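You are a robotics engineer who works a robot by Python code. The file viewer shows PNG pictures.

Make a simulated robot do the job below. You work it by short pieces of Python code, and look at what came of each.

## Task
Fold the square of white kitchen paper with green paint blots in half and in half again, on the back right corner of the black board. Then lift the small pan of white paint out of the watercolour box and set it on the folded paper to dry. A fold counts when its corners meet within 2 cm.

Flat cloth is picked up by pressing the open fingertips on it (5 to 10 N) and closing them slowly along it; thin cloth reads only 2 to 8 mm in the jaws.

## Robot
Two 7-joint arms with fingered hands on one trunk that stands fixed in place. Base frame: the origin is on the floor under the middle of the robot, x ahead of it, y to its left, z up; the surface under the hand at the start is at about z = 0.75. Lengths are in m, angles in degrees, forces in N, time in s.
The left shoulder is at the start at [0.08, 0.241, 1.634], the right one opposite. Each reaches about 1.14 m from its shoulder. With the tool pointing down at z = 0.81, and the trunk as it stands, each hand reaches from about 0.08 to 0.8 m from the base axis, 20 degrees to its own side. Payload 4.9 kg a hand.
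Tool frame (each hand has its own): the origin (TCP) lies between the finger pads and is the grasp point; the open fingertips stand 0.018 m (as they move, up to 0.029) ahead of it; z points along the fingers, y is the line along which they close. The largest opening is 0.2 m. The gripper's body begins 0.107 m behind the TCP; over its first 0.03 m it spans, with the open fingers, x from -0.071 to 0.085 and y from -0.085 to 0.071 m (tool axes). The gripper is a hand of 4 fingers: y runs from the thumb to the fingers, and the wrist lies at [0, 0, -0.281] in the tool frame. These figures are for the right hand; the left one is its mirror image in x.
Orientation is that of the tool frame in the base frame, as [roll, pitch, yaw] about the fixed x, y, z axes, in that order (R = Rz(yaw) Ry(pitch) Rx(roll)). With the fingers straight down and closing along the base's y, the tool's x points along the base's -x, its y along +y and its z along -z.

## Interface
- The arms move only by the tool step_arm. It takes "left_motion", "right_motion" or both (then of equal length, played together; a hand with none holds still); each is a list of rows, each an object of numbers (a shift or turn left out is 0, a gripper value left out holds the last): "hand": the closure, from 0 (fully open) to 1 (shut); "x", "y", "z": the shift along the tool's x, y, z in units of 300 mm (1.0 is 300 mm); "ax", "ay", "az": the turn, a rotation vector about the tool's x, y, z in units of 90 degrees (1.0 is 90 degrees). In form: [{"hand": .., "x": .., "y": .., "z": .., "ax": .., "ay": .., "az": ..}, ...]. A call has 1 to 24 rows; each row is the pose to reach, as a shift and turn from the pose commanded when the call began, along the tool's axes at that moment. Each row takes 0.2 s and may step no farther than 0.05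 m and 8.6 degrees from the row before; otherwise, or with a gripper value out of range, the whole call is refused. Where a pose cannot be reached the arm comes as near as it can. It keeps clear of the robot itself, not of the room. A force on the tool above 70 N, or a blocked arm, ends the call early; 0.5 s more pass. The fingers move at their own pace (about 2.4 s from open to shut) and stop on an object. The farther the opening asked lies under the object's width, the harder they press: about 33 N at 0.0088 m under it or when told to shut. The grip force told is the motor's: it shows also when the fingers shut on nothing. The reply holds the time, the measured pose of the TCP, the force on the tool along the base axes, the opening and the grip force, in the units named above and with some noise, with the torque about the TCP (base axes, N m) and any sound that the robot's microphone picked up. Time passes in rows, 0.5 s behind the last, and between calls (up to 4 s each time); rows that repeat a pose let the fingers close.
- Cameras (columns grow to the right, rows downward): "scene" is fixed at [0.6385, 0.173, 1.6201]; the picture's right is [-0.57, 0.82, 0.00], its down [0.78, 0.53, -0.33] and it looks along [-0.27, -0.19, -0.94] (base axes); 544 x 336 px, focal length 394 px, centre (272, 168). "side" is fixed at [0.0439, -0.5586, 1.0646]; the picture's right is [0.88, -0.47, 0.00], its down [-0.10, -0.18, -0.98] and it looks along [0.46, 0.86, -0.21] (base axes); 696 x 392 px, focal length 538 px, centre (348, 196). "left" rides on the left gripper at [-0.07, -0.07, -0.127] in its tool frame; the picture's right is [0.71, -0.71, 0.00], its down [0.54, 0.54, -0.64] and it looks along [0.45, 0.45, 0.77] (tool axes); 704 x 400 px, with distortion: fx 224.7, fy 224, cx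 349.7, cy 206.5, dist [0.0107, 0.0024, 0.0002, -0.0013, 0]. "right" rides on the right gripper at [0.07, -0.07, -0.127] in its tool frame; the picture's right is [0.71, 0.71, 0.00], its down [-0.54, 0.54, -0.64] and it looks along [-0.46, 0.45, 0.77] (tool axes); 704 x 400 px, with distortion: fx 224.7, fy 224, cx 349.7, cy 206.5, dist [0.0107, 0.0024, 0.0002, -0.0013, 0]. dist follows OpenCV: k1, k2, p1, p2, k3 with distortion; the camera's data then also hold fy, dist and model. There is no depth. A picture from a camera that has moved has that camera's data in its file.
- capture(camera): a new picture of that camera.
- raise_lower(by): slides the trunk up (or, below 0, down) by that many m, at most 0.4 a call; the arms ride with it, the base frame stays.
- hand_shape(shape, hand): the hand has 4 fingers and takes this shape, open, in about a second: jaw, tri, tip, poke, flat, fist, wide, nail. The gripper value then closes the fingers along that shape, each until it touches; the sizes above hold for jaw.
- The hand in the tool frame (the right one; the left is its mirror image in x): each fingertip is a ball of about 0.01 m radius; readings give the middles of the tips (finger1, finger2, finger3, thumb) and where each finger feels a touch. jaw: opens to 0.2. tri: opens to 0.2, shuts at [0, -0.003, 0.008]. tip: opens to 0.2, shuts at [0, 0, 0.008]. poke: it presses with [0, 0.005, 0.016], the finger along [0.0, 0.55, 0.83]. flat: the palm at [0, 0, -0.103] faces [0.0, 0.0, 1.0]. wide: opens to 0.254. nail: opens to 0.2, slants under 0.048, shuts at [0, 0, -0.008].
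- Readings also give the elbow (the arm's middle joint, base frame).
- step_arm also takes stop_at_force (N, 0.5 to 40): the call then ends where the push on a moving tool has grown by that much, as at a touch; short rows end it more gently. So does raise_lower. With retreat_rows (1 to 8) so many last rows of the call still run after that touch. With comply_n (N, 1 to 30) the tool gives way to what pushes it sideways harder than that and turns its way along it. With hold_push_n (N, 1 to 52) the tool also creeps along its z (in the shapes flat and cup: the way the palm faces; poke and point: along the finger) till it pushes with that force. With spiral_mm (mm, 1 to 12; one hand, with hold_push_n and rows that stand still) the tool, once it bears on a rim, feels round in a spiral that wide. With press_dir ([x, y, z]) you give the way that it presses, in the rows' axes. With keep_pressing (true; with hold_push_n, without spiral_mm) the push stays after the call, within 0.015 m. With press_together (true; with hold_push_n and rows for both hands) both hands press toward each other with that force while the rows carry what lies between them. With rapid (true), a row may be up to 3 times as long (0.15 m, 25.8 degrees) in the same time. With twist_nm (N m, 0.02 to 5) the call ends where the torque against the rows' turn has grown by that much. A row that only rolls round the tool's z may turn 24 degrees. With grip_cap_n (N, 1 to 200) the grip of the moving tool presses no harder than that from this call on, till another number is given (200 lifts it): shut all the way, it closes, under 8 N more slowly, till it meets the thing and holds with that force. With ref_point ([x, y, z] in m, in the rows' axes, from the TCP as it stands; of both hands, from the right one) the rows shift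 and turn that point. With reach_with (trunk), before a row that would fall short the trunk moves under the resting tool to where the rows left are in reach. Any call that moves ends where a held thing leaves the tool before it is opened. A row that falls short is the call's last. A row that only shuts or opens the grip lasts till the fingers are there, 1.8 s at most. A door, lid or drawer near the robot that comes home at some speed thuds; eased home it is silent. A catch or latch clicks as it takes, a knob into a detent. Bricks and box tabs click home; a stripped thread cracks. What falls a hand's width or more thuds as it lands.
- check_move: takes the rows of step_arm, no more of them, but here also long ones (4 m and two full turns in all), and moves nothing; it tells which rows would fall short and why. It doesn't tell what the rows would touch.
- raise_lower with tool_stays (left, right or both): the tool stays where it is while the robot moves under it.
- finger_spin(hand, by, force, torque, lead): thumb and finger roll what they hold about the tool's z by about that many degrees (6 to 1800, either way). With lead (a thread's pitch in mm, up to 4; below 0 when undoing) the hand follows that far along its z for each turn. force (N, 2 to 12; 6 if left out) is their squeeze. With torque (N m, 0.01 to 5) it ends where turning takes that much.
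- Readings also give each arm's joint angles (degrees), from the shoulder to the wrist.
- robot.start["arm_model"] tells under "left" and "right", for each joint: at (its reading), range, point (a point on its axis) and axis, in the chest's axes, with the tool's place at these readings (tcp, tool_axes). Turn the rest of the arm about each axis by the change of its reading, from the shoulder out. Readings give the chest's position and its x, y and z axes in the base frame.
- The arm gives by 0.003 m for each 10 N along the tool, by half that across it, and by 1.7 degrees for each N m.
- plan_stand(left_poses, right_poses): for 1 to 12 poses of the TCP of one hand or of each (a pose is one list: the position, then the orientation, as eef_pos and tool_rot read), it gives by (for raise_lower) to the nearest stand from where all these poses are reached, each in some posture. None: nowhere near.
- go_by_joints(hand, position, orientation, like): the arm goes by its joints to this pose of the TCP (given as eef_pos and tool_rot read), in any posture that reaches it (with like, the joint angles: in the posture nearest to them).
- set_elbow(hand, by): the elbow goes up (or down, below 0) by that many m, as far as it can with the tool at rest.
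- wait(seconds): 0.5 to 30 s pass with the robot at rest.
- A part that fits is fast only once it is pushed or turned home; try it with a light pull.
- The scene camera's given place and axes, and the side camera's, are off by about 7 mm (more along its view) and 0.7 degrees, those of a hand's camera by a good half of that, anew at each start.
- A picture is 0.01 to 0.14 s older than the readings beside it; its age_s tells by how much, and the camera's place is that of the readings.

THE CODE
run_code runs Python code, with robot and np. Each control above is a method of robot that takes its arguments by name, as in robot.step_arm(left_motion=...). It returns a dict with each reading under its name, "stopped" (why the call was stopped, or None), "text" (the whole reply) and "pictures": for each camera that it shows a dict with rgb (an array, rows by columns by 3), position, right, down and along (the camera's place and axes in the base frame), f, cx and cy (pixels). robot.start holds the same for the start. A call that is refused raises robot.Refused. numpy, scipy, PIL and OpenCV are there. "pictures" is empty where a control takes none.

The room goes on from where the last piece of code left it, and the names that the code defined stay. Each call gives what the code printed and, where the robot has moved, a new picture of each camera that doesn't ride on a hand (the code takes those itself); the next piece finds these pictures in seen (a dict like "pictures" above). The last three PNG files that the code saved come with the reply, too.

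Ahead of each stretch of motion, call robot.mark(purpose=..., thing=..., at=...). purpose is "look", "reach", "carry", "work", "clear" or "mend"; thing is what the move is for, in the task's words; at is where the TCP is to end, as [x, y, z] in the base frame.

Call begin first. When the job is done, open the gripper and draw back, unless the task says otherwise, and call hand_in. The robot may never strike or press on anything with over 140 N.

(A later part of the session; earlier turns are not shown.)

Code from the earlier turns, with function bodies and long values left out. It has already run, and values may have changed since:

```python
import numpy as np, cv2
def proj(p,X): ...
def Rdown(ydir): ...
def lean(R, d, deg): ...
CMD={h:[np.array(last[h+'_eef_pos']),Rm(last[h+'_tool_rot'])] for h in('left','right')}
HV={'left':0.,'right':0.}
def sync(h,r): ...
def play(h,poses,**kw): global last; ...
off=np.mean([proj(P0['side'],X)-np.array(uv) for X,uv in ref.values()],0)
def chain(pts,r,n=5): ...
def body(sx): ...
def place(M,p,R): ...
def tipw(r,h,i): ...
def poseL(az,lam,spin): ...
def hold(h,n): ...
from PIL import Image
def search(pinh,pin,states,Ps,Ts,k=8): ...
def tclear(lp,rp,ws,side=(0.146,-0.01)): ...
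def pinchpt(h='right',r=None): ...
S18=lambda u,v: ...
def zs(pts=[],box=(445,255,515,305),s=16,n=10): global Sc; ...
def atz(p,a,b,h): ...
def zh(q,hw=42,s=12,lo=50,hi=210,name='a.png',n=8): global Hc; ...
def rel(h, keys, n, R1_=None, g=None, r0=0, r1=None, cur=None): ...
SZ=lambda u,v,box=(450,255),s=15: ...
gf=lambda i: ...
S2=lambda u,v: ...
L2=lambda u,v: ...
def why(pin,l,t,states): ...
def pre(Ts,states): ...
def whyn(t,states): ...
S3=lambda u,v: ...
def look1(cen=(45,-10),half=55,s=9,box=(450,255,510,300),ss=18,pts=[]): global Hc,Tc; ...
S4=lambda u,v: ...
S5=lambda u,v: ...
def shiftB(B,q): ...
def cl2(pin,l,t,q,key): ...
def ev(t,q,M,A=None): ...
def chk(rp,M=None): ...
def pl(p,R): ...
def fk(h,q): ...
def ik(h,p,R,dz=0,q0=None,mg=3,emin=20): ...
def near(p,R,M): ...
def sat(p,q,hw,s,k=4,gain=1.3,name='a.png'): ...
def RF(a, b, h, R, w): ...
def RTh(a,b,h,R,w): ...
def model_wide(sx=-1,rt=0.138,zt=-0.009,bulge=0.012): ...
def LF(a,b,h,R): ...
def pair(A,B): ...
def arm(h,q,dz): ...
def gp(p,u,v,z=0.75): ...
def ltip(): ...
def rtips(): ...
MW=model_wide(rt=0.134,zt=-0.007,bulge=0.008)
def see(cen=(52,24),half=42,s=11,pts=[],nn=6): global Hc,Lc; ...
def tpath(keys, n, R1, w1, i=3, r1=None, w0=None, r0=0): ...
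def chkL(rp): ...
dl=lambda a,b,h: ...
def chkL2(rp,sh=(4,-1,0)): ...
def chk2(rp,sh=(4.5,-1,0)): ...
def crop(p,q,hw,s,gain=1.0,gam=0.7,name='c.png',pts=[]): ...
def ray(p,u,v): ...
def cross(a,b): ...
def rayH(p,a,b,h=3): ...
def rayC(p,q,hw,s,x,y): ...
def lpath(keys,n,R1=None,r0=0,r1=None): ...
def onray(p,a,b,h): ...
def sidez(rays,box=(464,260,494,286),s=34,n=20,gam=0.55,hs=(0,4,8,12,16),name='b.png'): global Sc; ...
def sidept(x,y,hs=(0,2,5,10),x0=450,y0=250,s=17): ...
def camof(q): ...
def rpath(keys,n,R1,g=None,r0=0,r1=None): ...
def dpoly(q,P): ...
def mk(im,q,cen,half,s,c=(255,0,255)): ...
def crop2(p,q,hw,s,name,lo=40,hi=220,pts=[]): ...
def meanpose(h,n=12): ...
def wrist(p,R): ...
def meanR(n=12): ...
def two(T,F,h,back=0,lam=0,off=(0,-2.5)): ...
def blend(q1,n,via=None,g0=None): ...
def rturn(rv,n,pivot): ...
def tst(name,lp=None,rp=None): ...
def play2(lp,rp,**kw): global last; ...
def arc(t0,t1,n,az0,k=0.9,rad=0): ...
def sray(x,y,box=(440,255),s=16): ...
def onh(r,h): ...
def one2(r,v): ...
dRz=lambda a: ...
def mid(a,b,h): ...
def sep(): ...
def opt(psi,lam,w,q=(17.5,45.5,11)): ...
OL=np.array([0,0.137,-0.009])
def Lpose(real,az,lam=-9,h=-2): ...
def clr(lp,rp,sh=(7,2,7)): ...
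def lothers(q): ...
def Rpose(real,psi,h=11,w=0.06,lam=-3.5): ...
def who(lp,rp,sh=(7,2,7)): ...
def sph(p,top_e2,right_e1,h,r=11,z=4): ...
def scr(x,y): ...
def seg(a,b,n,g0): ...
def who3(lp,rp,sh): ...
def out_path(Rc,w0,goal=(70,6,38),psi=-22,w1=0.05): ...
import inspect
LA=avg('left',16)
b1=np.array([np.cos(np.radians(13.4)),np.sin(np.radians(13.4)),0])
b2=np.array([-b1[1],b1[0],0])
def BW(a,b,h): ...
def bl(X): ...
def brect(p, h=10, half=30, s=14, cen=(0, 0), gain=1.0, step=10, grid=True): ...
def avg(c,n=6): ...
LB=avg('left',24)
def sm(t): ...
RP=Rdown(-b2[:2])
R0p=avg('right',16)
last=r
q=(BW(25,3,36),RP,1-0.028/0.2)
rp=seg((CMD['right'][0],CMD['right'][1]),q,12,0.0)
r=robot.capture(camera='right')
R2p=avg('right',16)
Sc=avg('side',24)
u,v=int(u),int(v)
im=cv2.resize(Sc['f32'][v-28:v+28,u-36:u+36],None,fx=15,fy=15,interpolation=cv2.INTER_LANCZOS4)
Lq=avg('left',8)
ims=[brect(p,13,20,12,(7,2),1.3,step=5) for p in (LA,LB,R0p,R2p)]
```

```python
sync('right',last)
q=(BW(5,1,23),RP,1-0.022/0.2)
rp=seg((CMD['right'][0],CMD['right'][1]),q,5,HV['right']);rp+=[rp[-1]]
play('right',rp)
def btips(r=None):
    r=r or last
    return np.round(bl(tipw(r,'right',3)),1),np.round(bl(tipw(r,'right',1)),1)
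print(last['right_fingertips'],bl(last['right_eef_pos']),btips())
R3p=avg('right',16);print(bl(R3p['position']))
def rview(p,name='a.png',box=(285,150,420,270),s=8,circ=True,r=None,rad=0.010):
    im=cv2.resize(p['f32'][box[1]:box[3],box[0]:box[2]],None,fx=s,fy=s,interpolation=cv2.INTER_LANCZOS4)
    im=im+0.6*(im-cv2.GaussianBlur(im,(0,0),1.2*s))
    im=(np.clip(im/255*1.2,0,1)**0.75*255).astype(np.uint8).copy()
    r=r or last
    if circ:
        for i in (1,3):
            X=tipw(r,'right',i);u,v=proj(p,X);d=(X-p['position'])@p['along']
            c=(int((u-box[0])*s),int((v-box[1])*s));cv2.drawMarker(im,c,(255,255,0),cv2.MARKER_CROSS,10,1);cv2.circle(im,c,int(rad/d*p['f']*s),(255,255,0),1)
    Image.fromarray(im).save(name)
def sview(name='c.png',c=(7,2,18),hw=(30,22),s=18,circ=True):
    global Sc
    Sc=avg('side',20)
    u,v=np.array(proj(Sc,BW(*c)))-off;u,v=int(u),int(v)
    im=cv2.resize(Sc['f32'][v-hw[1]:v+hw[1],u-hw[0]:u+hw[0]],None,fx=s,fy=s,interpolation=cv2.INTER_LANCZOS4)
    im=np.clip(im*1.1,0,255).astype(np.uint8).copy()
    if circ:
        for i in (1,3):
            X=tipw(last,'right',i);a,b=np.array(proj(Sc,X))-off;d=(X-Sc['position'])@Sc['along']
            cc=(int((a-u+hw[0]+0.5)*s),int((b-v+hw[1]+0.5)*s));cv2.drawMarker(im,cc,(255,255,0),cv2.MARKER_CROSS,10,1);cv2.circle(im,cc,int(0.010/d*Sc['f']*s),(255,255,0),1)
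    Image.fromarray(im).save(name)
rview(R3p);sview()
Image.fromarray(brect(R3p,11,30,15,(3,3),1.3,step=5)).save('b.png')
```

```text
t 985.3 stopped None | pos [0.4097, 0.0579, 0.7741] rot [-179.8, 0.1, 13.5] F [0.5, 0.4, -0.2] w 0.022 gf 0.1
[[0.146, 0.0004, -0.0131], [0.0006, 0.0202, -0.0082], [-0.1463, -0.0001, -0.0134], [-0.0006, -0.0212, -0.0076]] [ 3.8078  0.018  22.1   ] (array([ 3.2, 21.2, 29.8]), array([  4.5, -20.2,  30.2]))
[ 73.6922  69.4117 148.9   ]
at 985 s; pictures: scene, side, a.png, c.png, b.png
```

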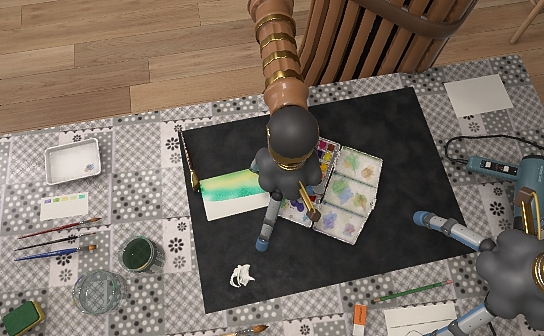

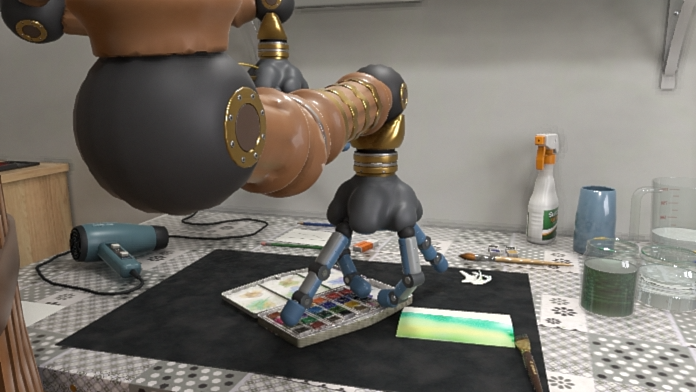

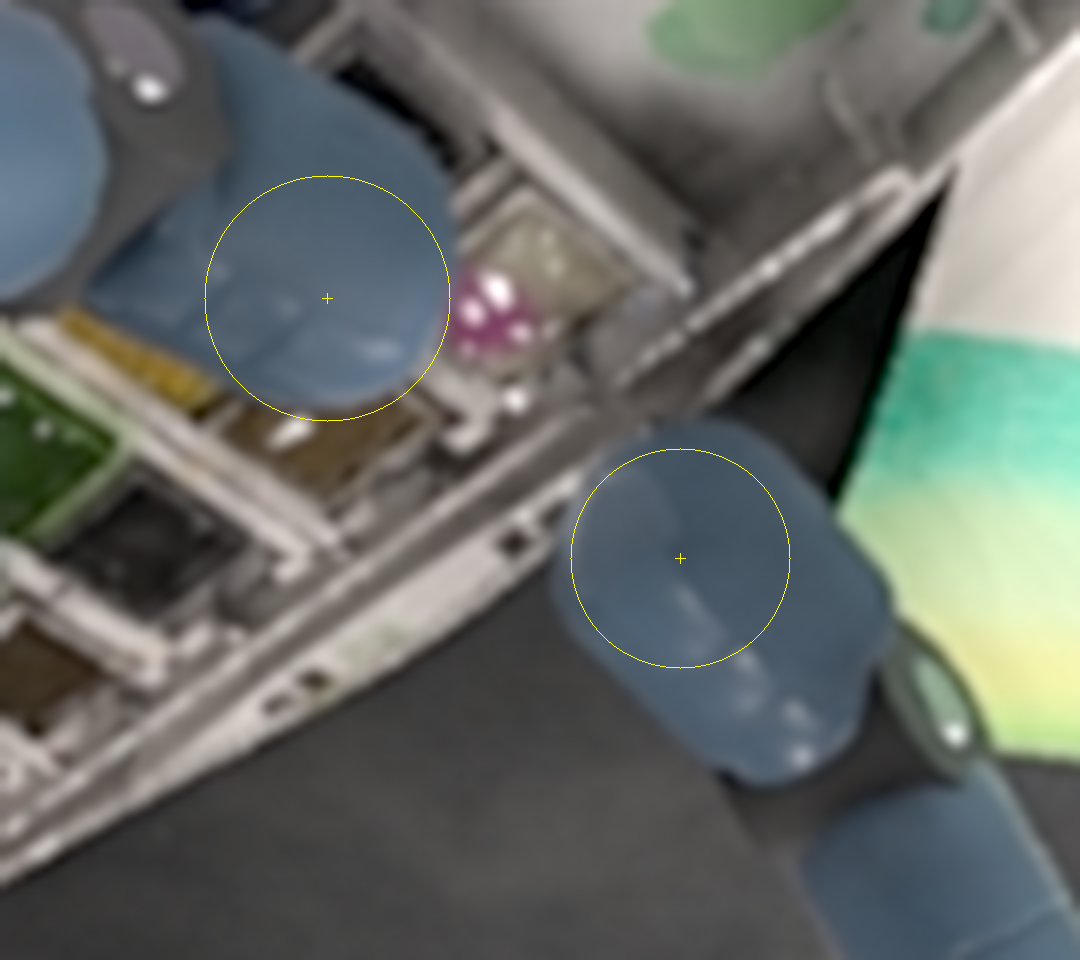

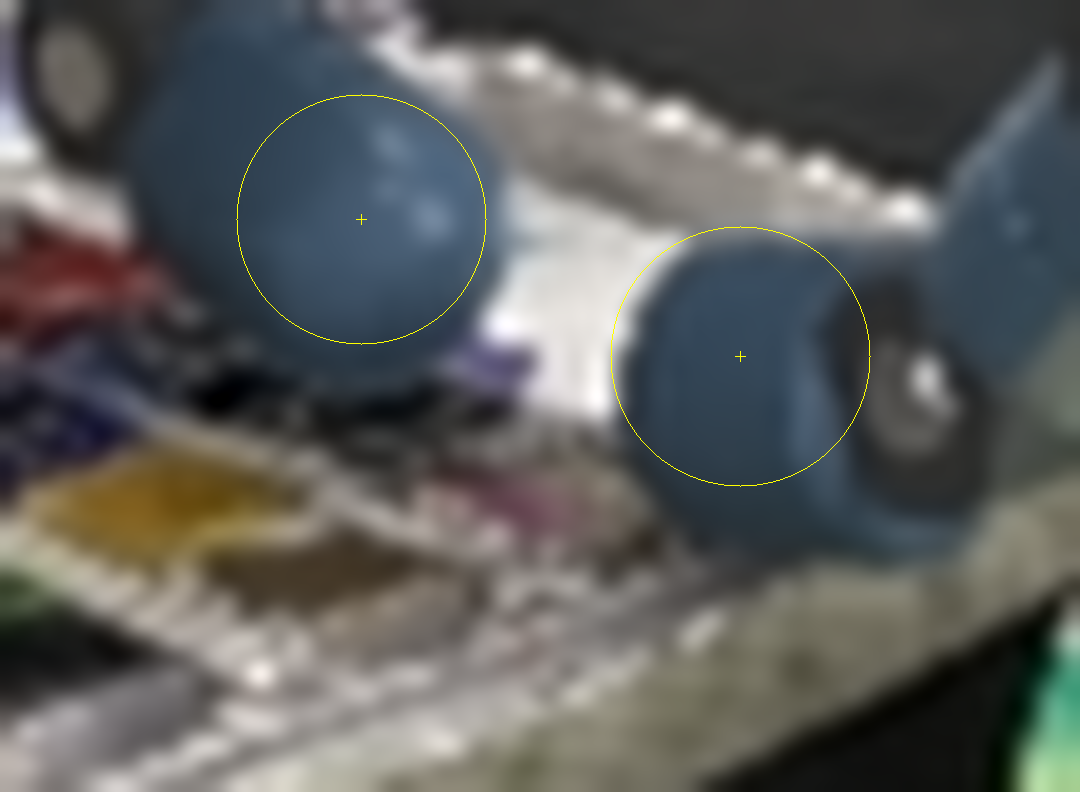

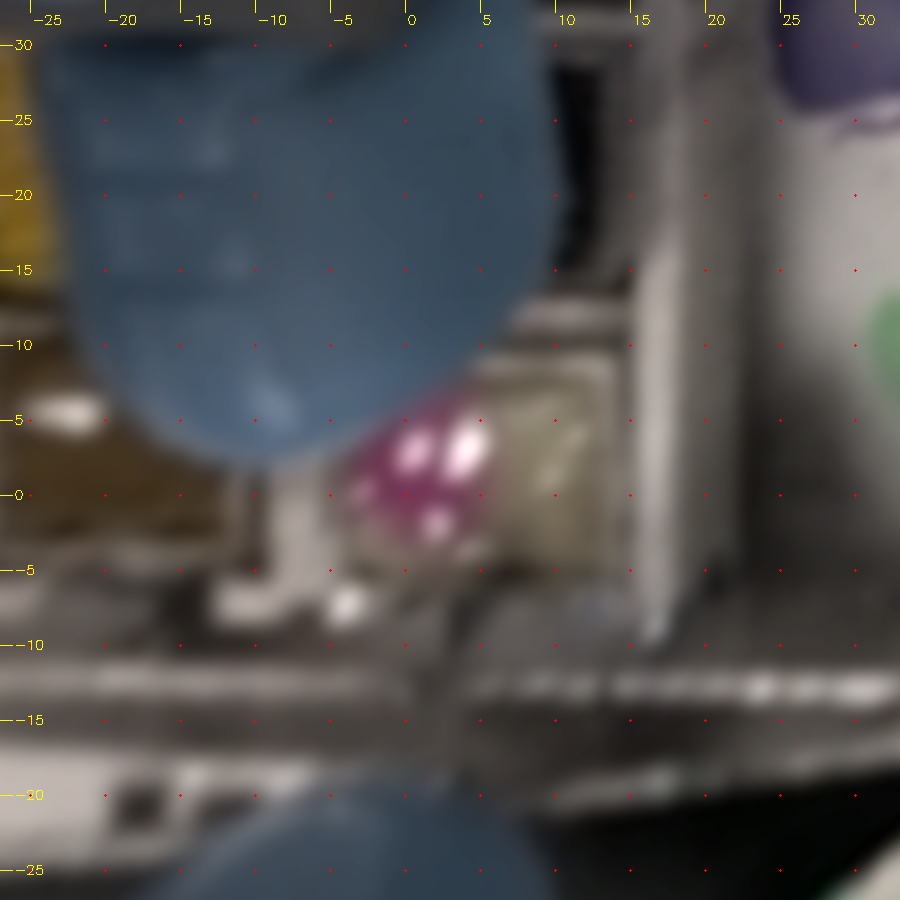

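```python
p0,R0=CMD['right'];print(bl(p0))
db=lambda a,b,h:BW(a,b,h)-BW(0,0,0)
rp=[(p0+db(-0.8,0,-z),R0,None) for z in (2.5,5,7,8.5,10,11,12,13,14)]
r=play('right',rp,stop_at_force=2.5)
print(r['text'][-700:]);print(bl(last['right_eef_pos']),btips(),last['right_torque'],last['right_fingertips'])
R4p=avg('right',16)
rview(R4p);sview()
Image.fromarray(brect(R4p,11,30,15,(3,3),1.3,step=5)).save('b.png')
```

```text
[ 5.  1. 23.]
t 987.1 stopped stopped in row 6 (right hand): the force on the tool changed by as much as was asked; the commanded pose now lies on the row's line, as far along as the tool got | pos [0.4094, 0.0584, 0.7667] rot [-179.8, 0.1, 13.5] F [0.7, -1.0, 0.9] w 0.0219 gf 0.1
: nail
right_fingertips: [[0.1452, -0.0003, -0.0116], [0.0006, 0.0202, -0.0082], [-0.1463, -0.0001, -0.0134], [-0.0006, -0.0212, -0.0076]]
right_touch: [-, -, -, [-0.0005, -0.0215, 0.0019]]
right_joint angles: [-32.1, -1.8, -9.8, 97.9, 0.0, -96.0, 118.3]
right_elbow: [0.1005, -0.2191, 1.0473]
right joints allow a turn about the tool's z of: [50.0, -290.0]
trunk travel left (down, up): [-0.512, 0.328]
chest position: [0.0023, 0.0044, 1.4955]
chest axes: [[1.0, 0.0, -0.0019], [0.0, 1.0, -0.0021], [0.0019, 0.0021, 1.0]]
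stops so far: 1
stopped in row 6 (right hand): the force on the tool changed by as much as was asked; the commanded pose now lies on the row's line, as far along as the tool got
[ 3.6319  0.5739 14.7   ] (array([ 3. , 21.7, 22.4]), array([  4.3, -19.7,  22.8])) [0.0, 0.02, 0.01] [[0.1452, -0.0003, -0.0116], [0.0006, 0.0202, -0.0082], [-0.1463, -0.0001, -0.0134], [-0.0006, -0.0212, -0.0076]]
at 987 s; pictures: scene, side, a.png, c.png, b.png
```

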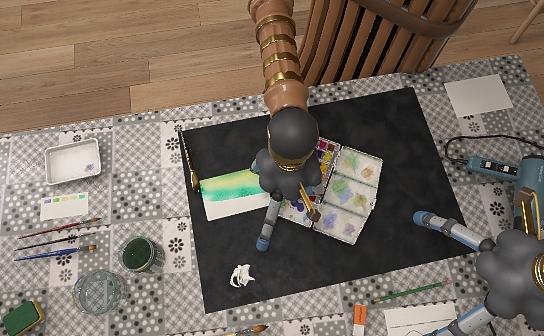

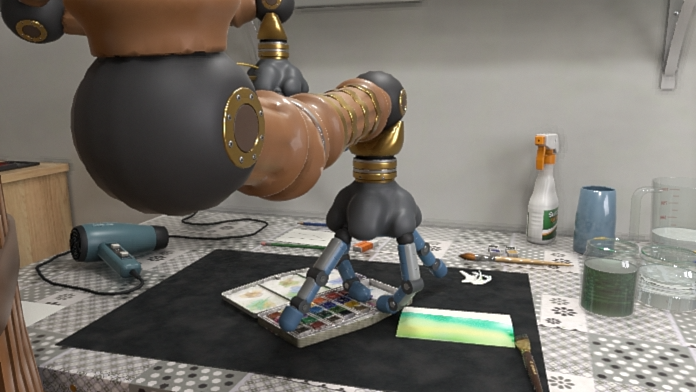

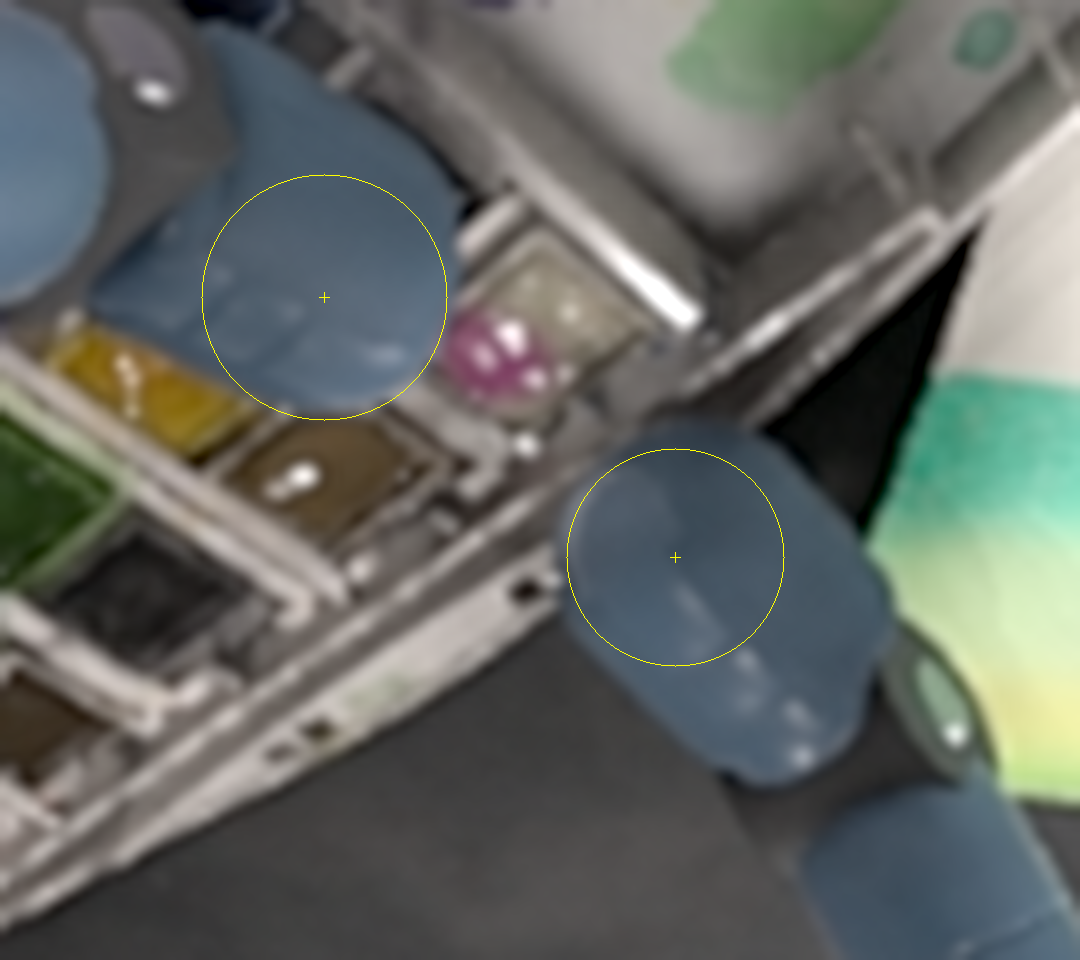

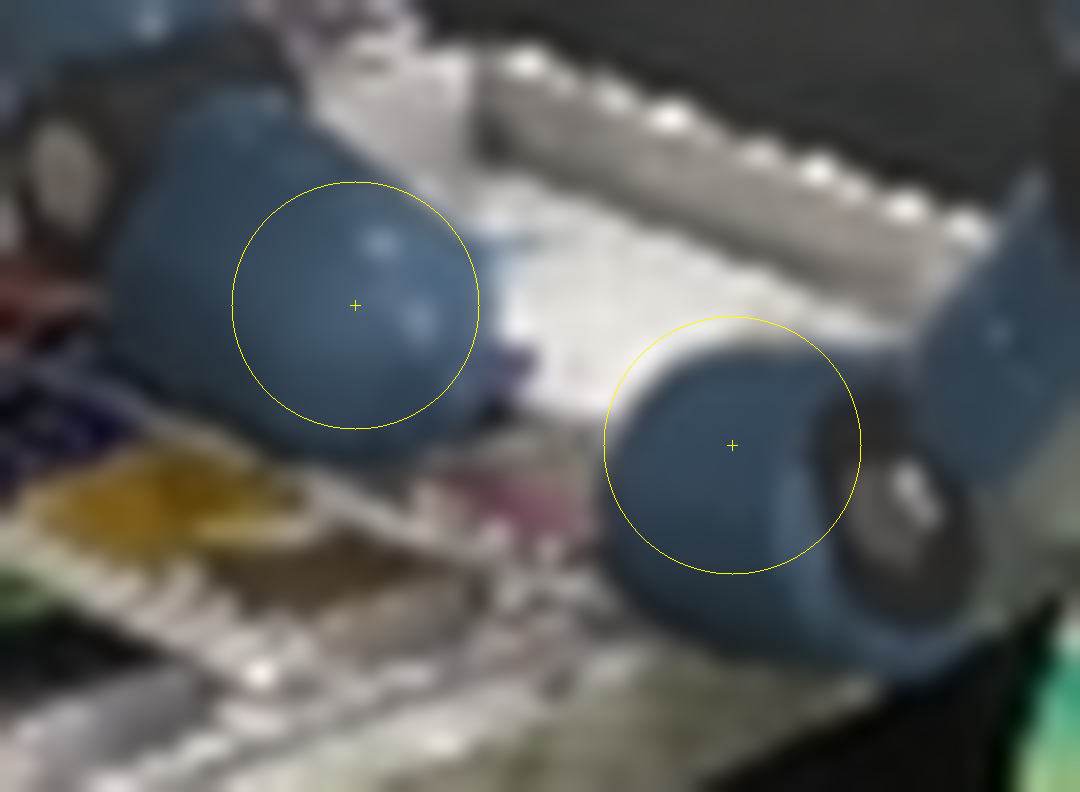

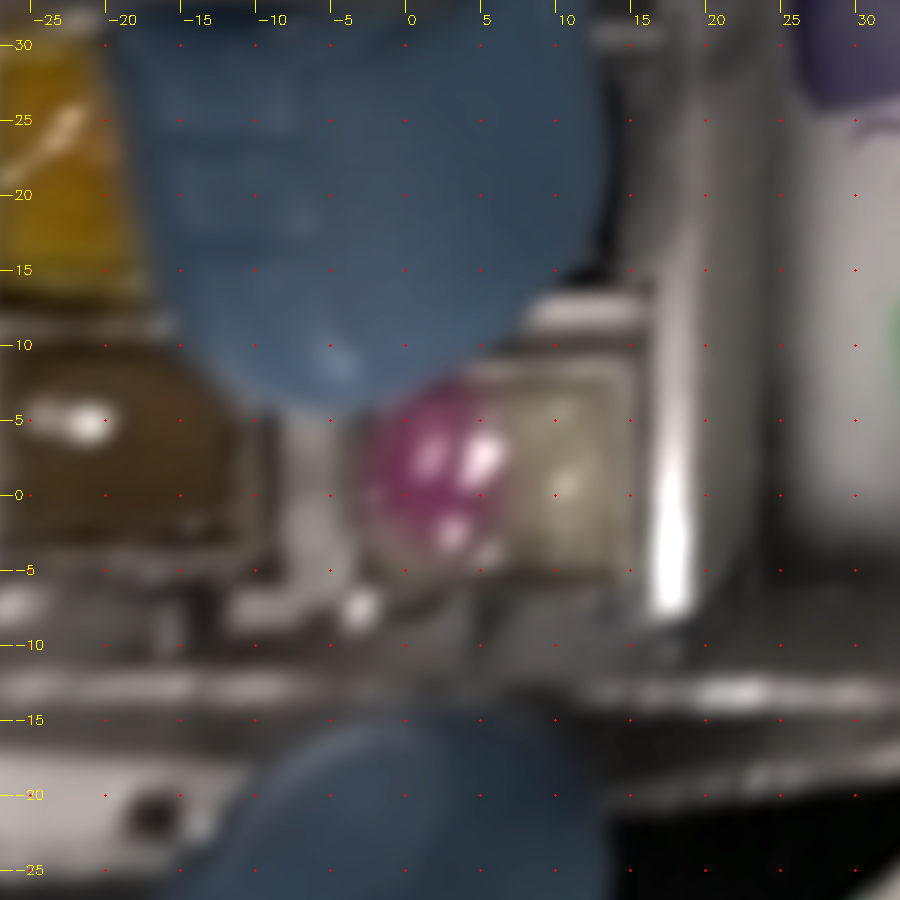

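```python
def info():
    print('TCP',np.round(bl(last['right_eef_pos']),1),'tips',btips(),'T',last['right_torque']);print([l for l in last['text'].split('\n') if 'right_touch' in l or 'right_fingertips' in l or 'sound' in l.lower() or 'heard' in l.lower()])
r=play('right',hold('right',4),hold_push_n=3.5,keep_pressing=True)
info()
```

```text
t 988.0 stopped None | pos [0.4096, 0.0589, 0.7653] rot [-179.7, 0.1, 13.5] F [-0.3, -0.2, 3.4] w 0.0223 gf 0.1
TCP [ 3.9  1.  13.3] tips (array([ 4. , 21.4, 22.5]), array([  4.6, -19.2,  21.4])) T [0.04, -0.02, 0.01]
['right_fingertips: [[0.1452, -0.0003, -0.0116], [0.0006, 0.0202, -0.0082], [-0.1463, -0.0001, -0.0134], [0.0001, -0.0204, -0.0091]]', 'right_touch: [-, [-0.0003, 0.0199, 0.0006], -, [0.0, -0.0201, 0.0013]]']
at 988 s; pictures: scene, side
```

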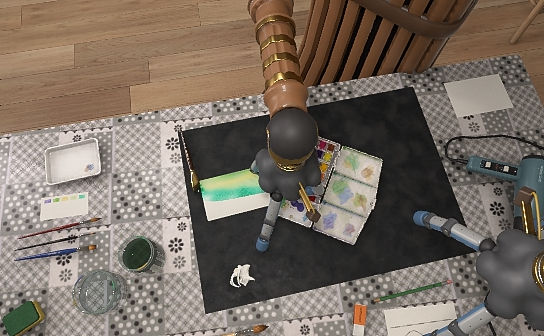

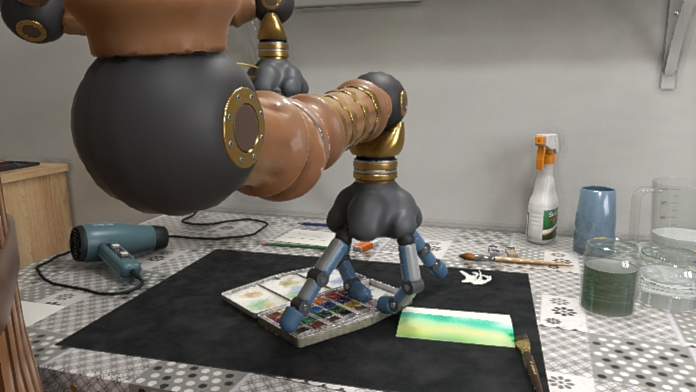

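```python
g=1-0.011/0.2
r=play('right',[(CMD['right'][0],CMD['right'][1],g)]*4,hold_push_n=3.5,grip_cap_n=5)
info()
R5p=avg('right',16)
rview(R5p);sview()
```

```text
t 989.9 stopped None | pos [0.4098, 0.0594, 0.7649] rot [-179.7, 0.1, 13.5] F [-1.9, -0.6, 6.1] w 0.0106 gf 0.1
TCP [ 4.3  1.5 12.9] tips (array([ 4.6, 15. , 22.2]), array([  3.7, -12.1,  22. ])) T [0.04, 0.04, 0.01]
['right_fingertips: [[0.1466, 0.0, -0.0121], [-0.0006, 0.0135, -0.0092], [-0.1439, -0.0003, -0.0107], [0.0004, -0.0136, -0.0092]]', 'right_touch: [-, [0.0006, 0.0073, 0.0003], -, [0.0, -0.0142, 0.0004]]']
at 990 s; pictures: scene, side, a.png, c.png
```

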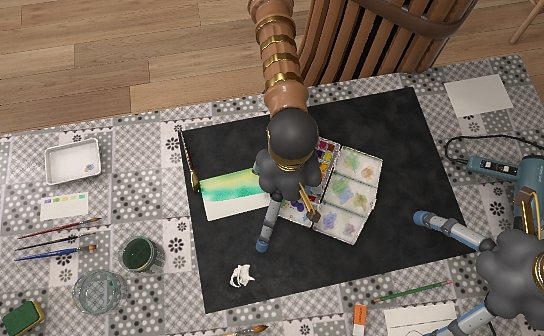

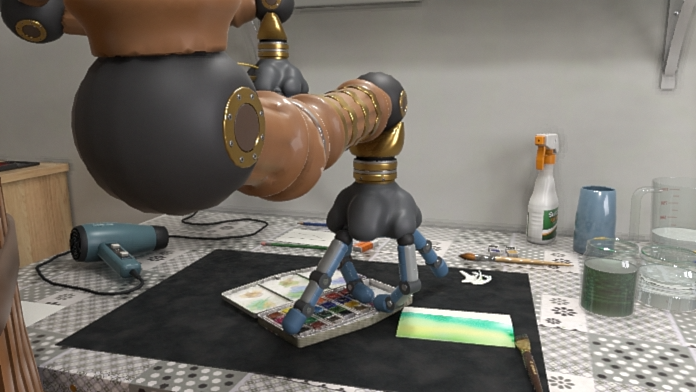

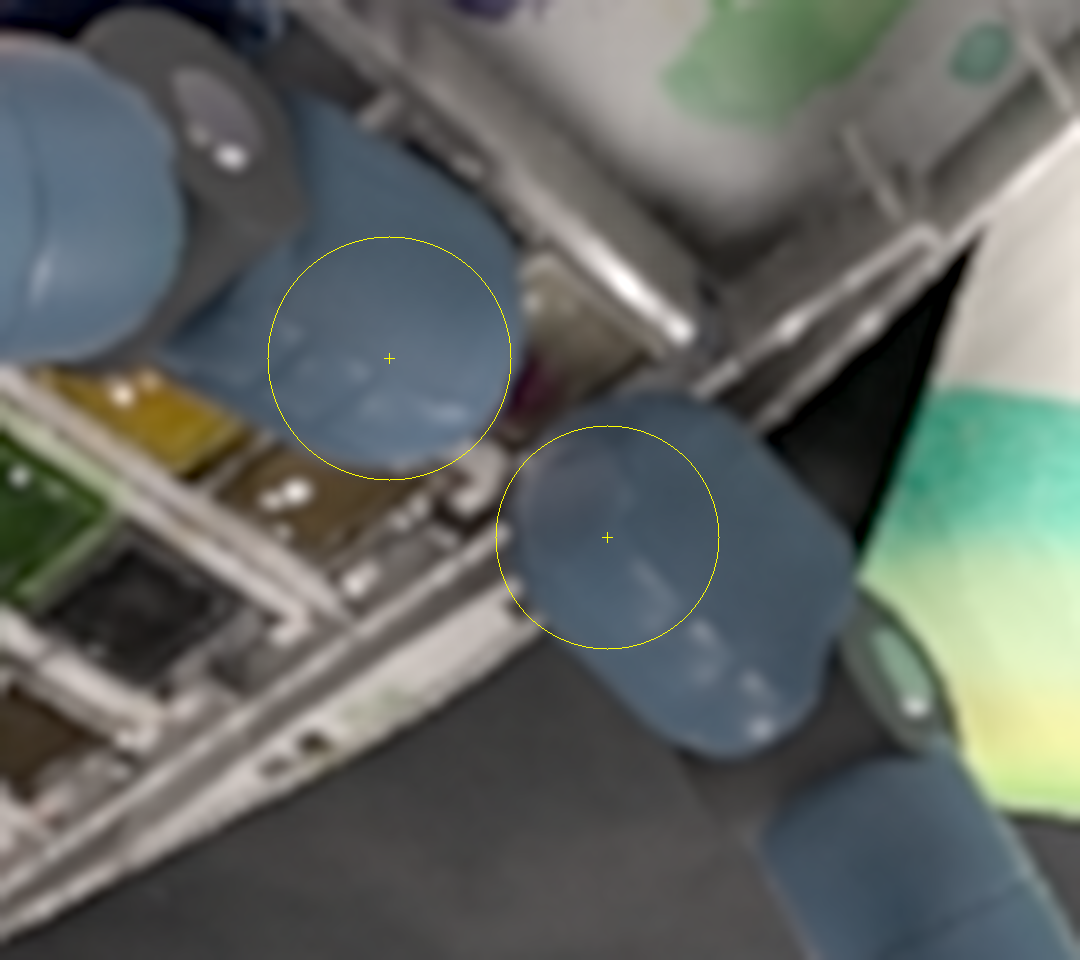

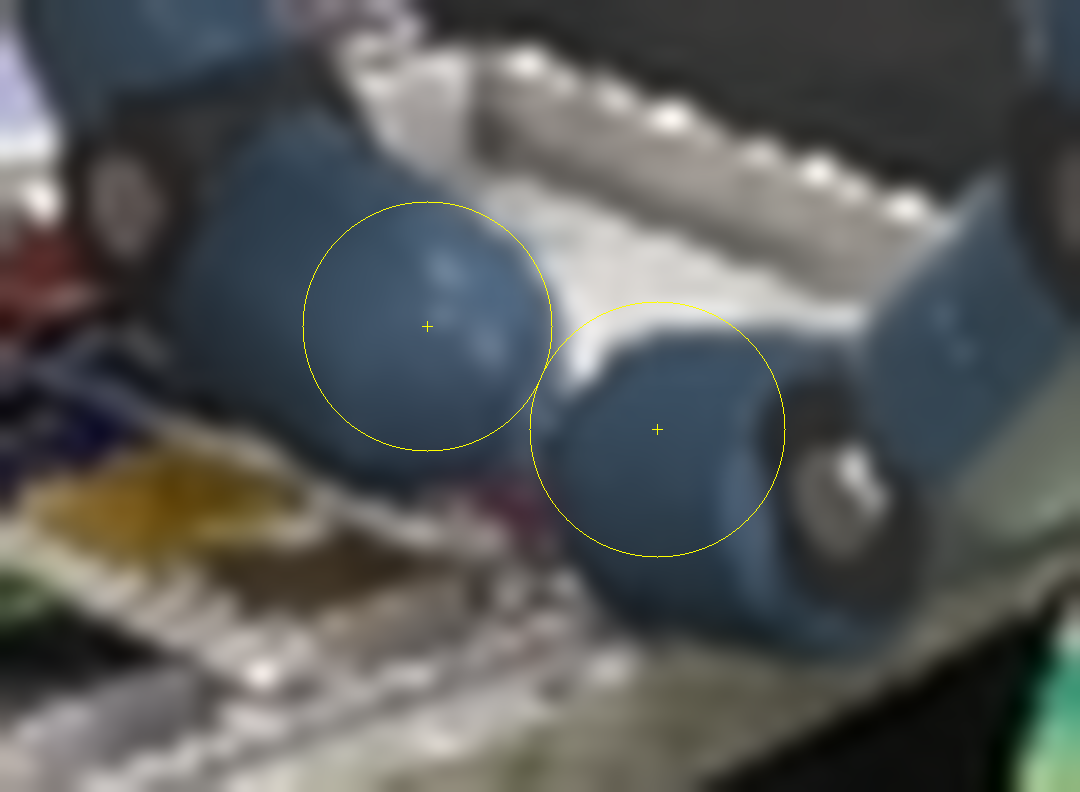

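```python
r=play('right',[(CMD['right'][0],CMD['right'][1],1.0)]*3,hold_push_n=3.5,grip_cap_n=5)
info()
R6p=avg('right',16)
rview(R6p);sview()
```

```text
t 991.0 stopped None | pos [0.4091, 0.0579, 0.7665] rot [-179.8, 0.2, 13.5] F [-0.6, 0.2, 2.5] w 0.0 gf 4.7
TCP [ 3.2  0.2 14.5] tips (array([ 3.2,  7.8, 23.5]), array([ 3.6, -8.8, 22.4])) T [-0.02, 0.18, 0.0]
['right_fingertips: [[0.1362, -0.0006, -0.0069], [0.0003, 0.0089, -0.0079], [-0.1376, 0.0006, -0.0067], [0.0, -0.0077, -0.009]]', 'right_touch: [-, -, [-0.1377, -0.0002, 0.0014], -]']
at 991 s; pictures: scene, side, a.png, c.png
```

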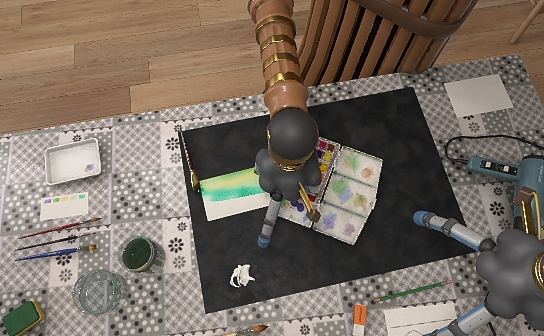

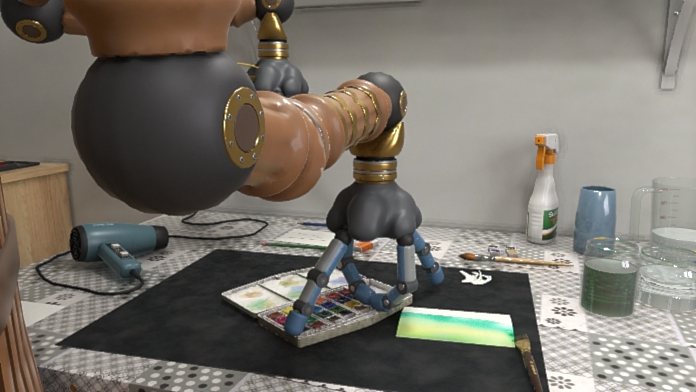

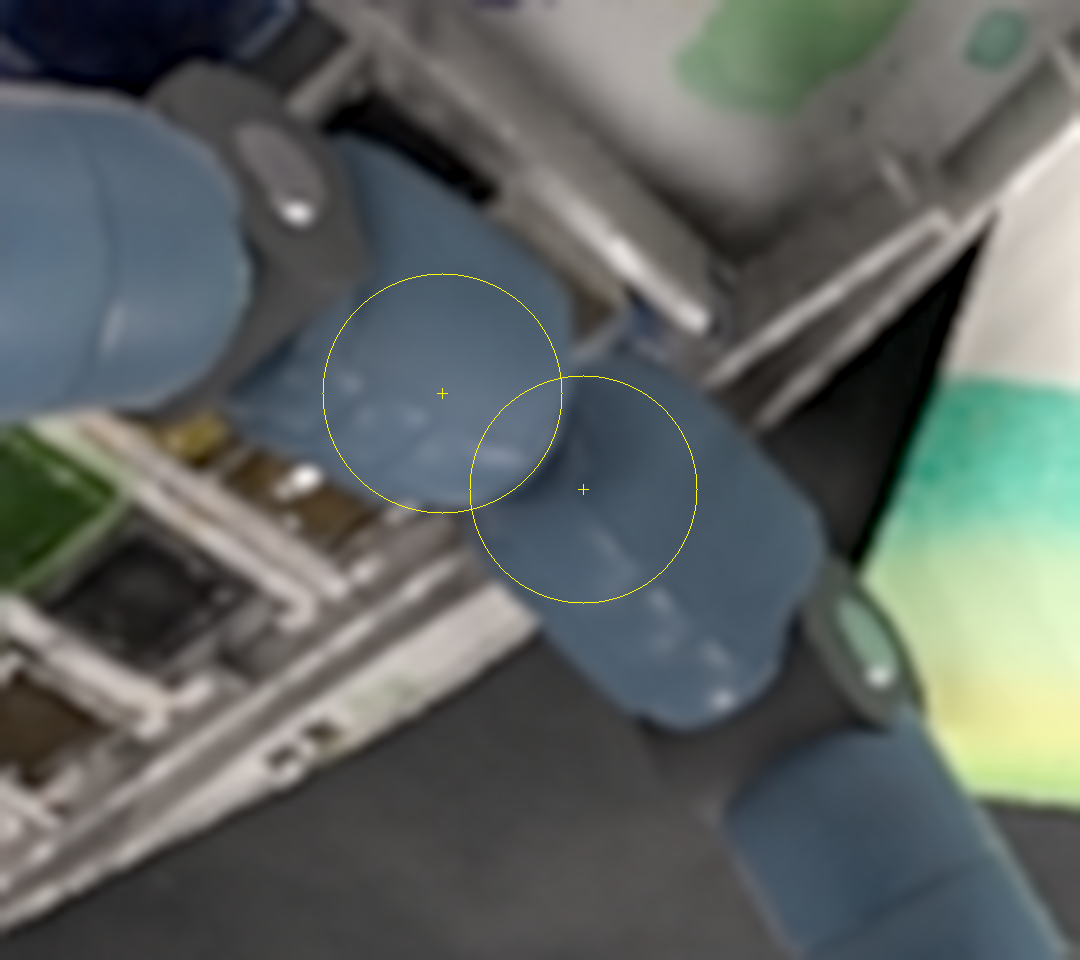

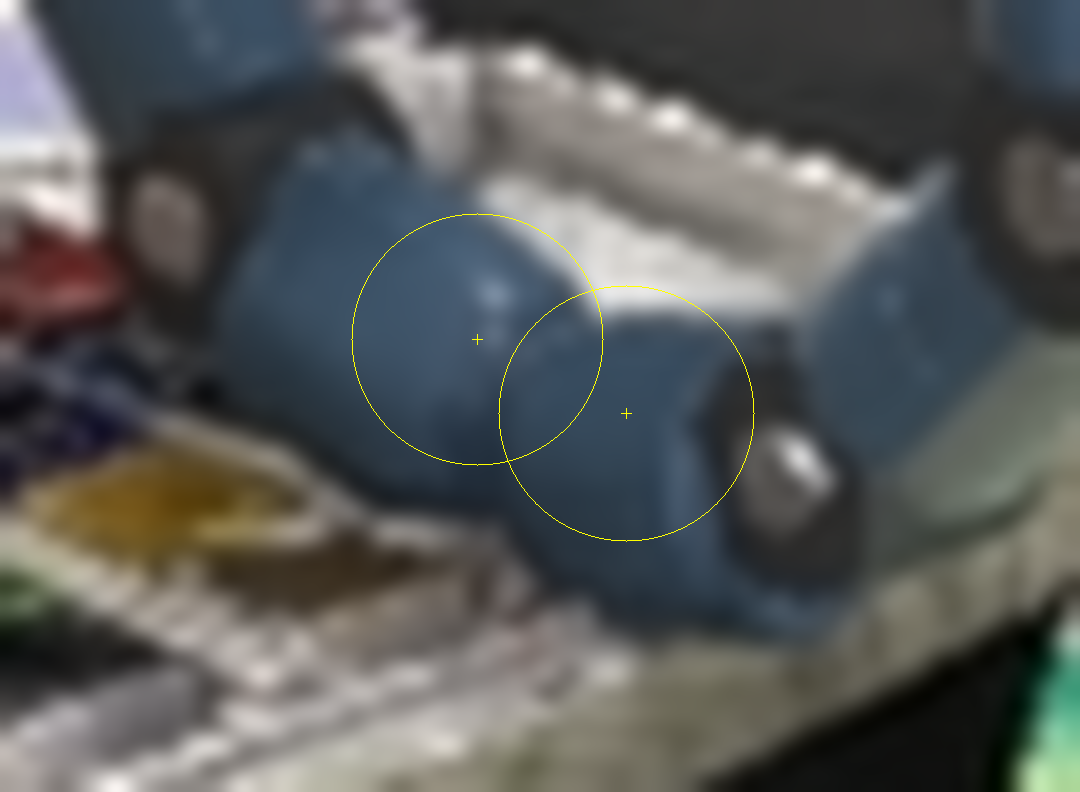

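```python
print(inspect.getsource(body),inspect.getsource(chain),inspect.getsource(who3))
print(MW.shape,OL)
def model_nail(w):
    o=body(1);h=w/2+0.0096
    for s in(1,-1):
        o+=chain([(0,s*.058,-.112),(0,s*(.052+h*.65),-.055),(0,s*(h+.025),-.018),(0,s*h,-.008)],.0115)
        o+=chain([(s*.058,0,-.112),(s*.146,0,-.012)],.0115,10)
    return np.array(o)
def bd(ang): return (np.cos(np.radians(ang))*b1+np.sin(np.radians(ang))*b2)[:2]
RA=lean(Rdown(b1[:2]),-b2[:2],3)
def LP(tip,ang,lam=-4):
    R=poseL(ang+52.7,lam,0);return (BW(*tip)-R@np.array([0,0.137,-0.009]),R,None)
def cl2(lp,rp,w=None):
    A=place(MW,lp[0],lp[1]);B=place(model_nail(0.2*(1-rp[2])),rp[0],rp[1])
    D=np.linalg.norm(A[:,None,:3]-B[None,:,:3],axis=2)-A[:,None,3]-B[None,:,3];i,j=np.unravel_index(D.argmin(),D.shape)
    return round(D.min()*1000,1),np.round(bl(A[i,:3])),np.round(bl(B[j,:3])),round(np.linalg.norm((lp[0]-lp[1][:,2]*0.281)-(rp[0]-rp[1][:,2]*0.281))*1000)
for ang in (40,45,50,55,60,65):
  for w in (0.034,0.016):
    print(ang,w,cl2(LP((4.5,10,22.5),ang),(BW(4.5,-4,14),RA,1-w/0.2)))
```

```text
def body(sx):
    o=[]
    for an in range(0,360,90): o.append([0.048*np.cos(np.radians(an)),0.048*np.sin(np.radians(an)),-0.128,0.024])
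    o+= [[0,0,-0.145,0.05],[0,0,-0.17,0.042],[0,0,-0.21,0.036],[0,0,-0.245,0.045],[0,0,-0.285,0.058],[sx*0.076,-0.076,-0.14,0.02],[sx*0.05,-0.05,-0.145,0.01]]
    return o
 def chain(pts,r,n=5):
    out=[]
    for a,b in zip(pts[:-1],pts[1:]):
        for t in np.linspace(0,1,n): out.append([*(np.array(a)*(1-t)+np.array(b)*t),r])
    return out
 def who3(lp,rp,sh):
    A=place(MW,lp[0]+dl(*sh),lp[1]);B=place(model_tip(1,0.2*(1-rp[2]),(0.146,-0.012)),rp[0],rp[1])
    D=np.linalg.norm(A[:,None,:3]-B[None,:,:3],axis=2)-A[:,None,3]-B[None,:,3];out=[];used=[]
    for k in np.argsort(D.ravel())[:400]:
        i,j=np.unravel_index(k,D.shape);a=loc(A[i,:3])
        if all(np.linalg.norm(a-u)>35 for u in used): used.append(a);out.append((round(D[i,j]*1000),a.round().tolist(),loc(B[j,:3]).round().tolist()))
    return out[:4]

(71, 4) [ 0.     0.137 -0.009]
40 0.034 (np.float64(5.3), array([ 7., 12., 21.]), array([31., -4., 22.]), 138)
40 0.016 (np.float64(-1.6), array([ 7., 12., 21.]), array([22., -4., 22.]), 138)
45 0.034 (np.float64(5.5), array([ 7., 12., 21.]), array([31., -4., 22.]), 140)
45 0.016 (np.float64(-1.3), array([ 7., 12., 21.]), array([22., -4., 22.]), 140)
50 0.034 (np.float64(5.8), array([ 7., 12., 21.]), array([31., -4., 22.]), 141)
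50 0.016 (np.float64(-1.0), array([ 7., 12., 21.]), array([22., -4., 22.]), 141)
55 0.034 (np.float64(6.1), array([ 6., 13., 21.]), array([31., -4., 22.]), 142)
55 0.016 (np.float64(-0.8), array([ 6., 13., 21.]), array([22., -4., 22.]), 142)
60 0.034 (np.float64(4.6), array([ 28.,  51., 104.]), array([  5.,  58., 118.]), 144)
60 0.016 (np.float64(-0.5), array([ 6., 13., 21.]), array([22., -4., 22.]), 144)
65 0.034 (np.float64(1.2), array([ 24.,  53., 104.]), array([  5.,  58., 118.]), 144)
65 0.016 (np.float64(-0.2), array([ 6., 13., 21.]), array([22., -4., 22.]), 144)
at 991 s; pictures: none, as the robot has not moved
```

```python
sync('right',last);p0,R0=CMD['right']
rp=[(p0+db(0,0,z),R0,g) for z,g in ((2.5,1.0),(6,1.0),(9,0.93),(11,0.87),(12,0.82),(12,0.82))]
robot.mark(purpose='mend',thing='small pan of white paint',at=[float(x) for x in rp[-1][0]])
play('right',rp);info()
R7p=avg('right',16)
rview(R7p);sview()
ims=[brect(p,12.5,20,12,(7,2),1.35,step=5) for p in (R3p,R4p,R5p,R7p)]
Image.fromarray(np.vstack([np.hstack(ims[:2]),np.hstack(ims[2:])])).save('b.png')
```

```text
t 992.1 stopped stopped in row 2 (right hand): the held thing left the tool; the commanded pose is now the measured one | pos [0.4079, 0.0588, 0.7684] rot [-179.9, 1.3, 13.5] F [-2.0, -0.4, 2.0] w 0.0 gf 4.7
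TCP [ 2.3  1.3 16.4] tips (array([ 2.3,  7.7, 25.5]), array([ 2.8, -7.6, 24.3])) T [-0.08, 0.32, -0.01]
['right_fingertips: [[0.1218, 0.0003, 0.0036], [0.0003, 0.0089, -0.0079], [-0.1298, 0.0003, -0.0018], [-0.0002, -0.0064, -0.0091]]', 'right_touch: [-, -, [-0.1281, 0.0, 0.0066], -]']
at 992 s; pictures: scene, side, a.png, c.png, b.png
```

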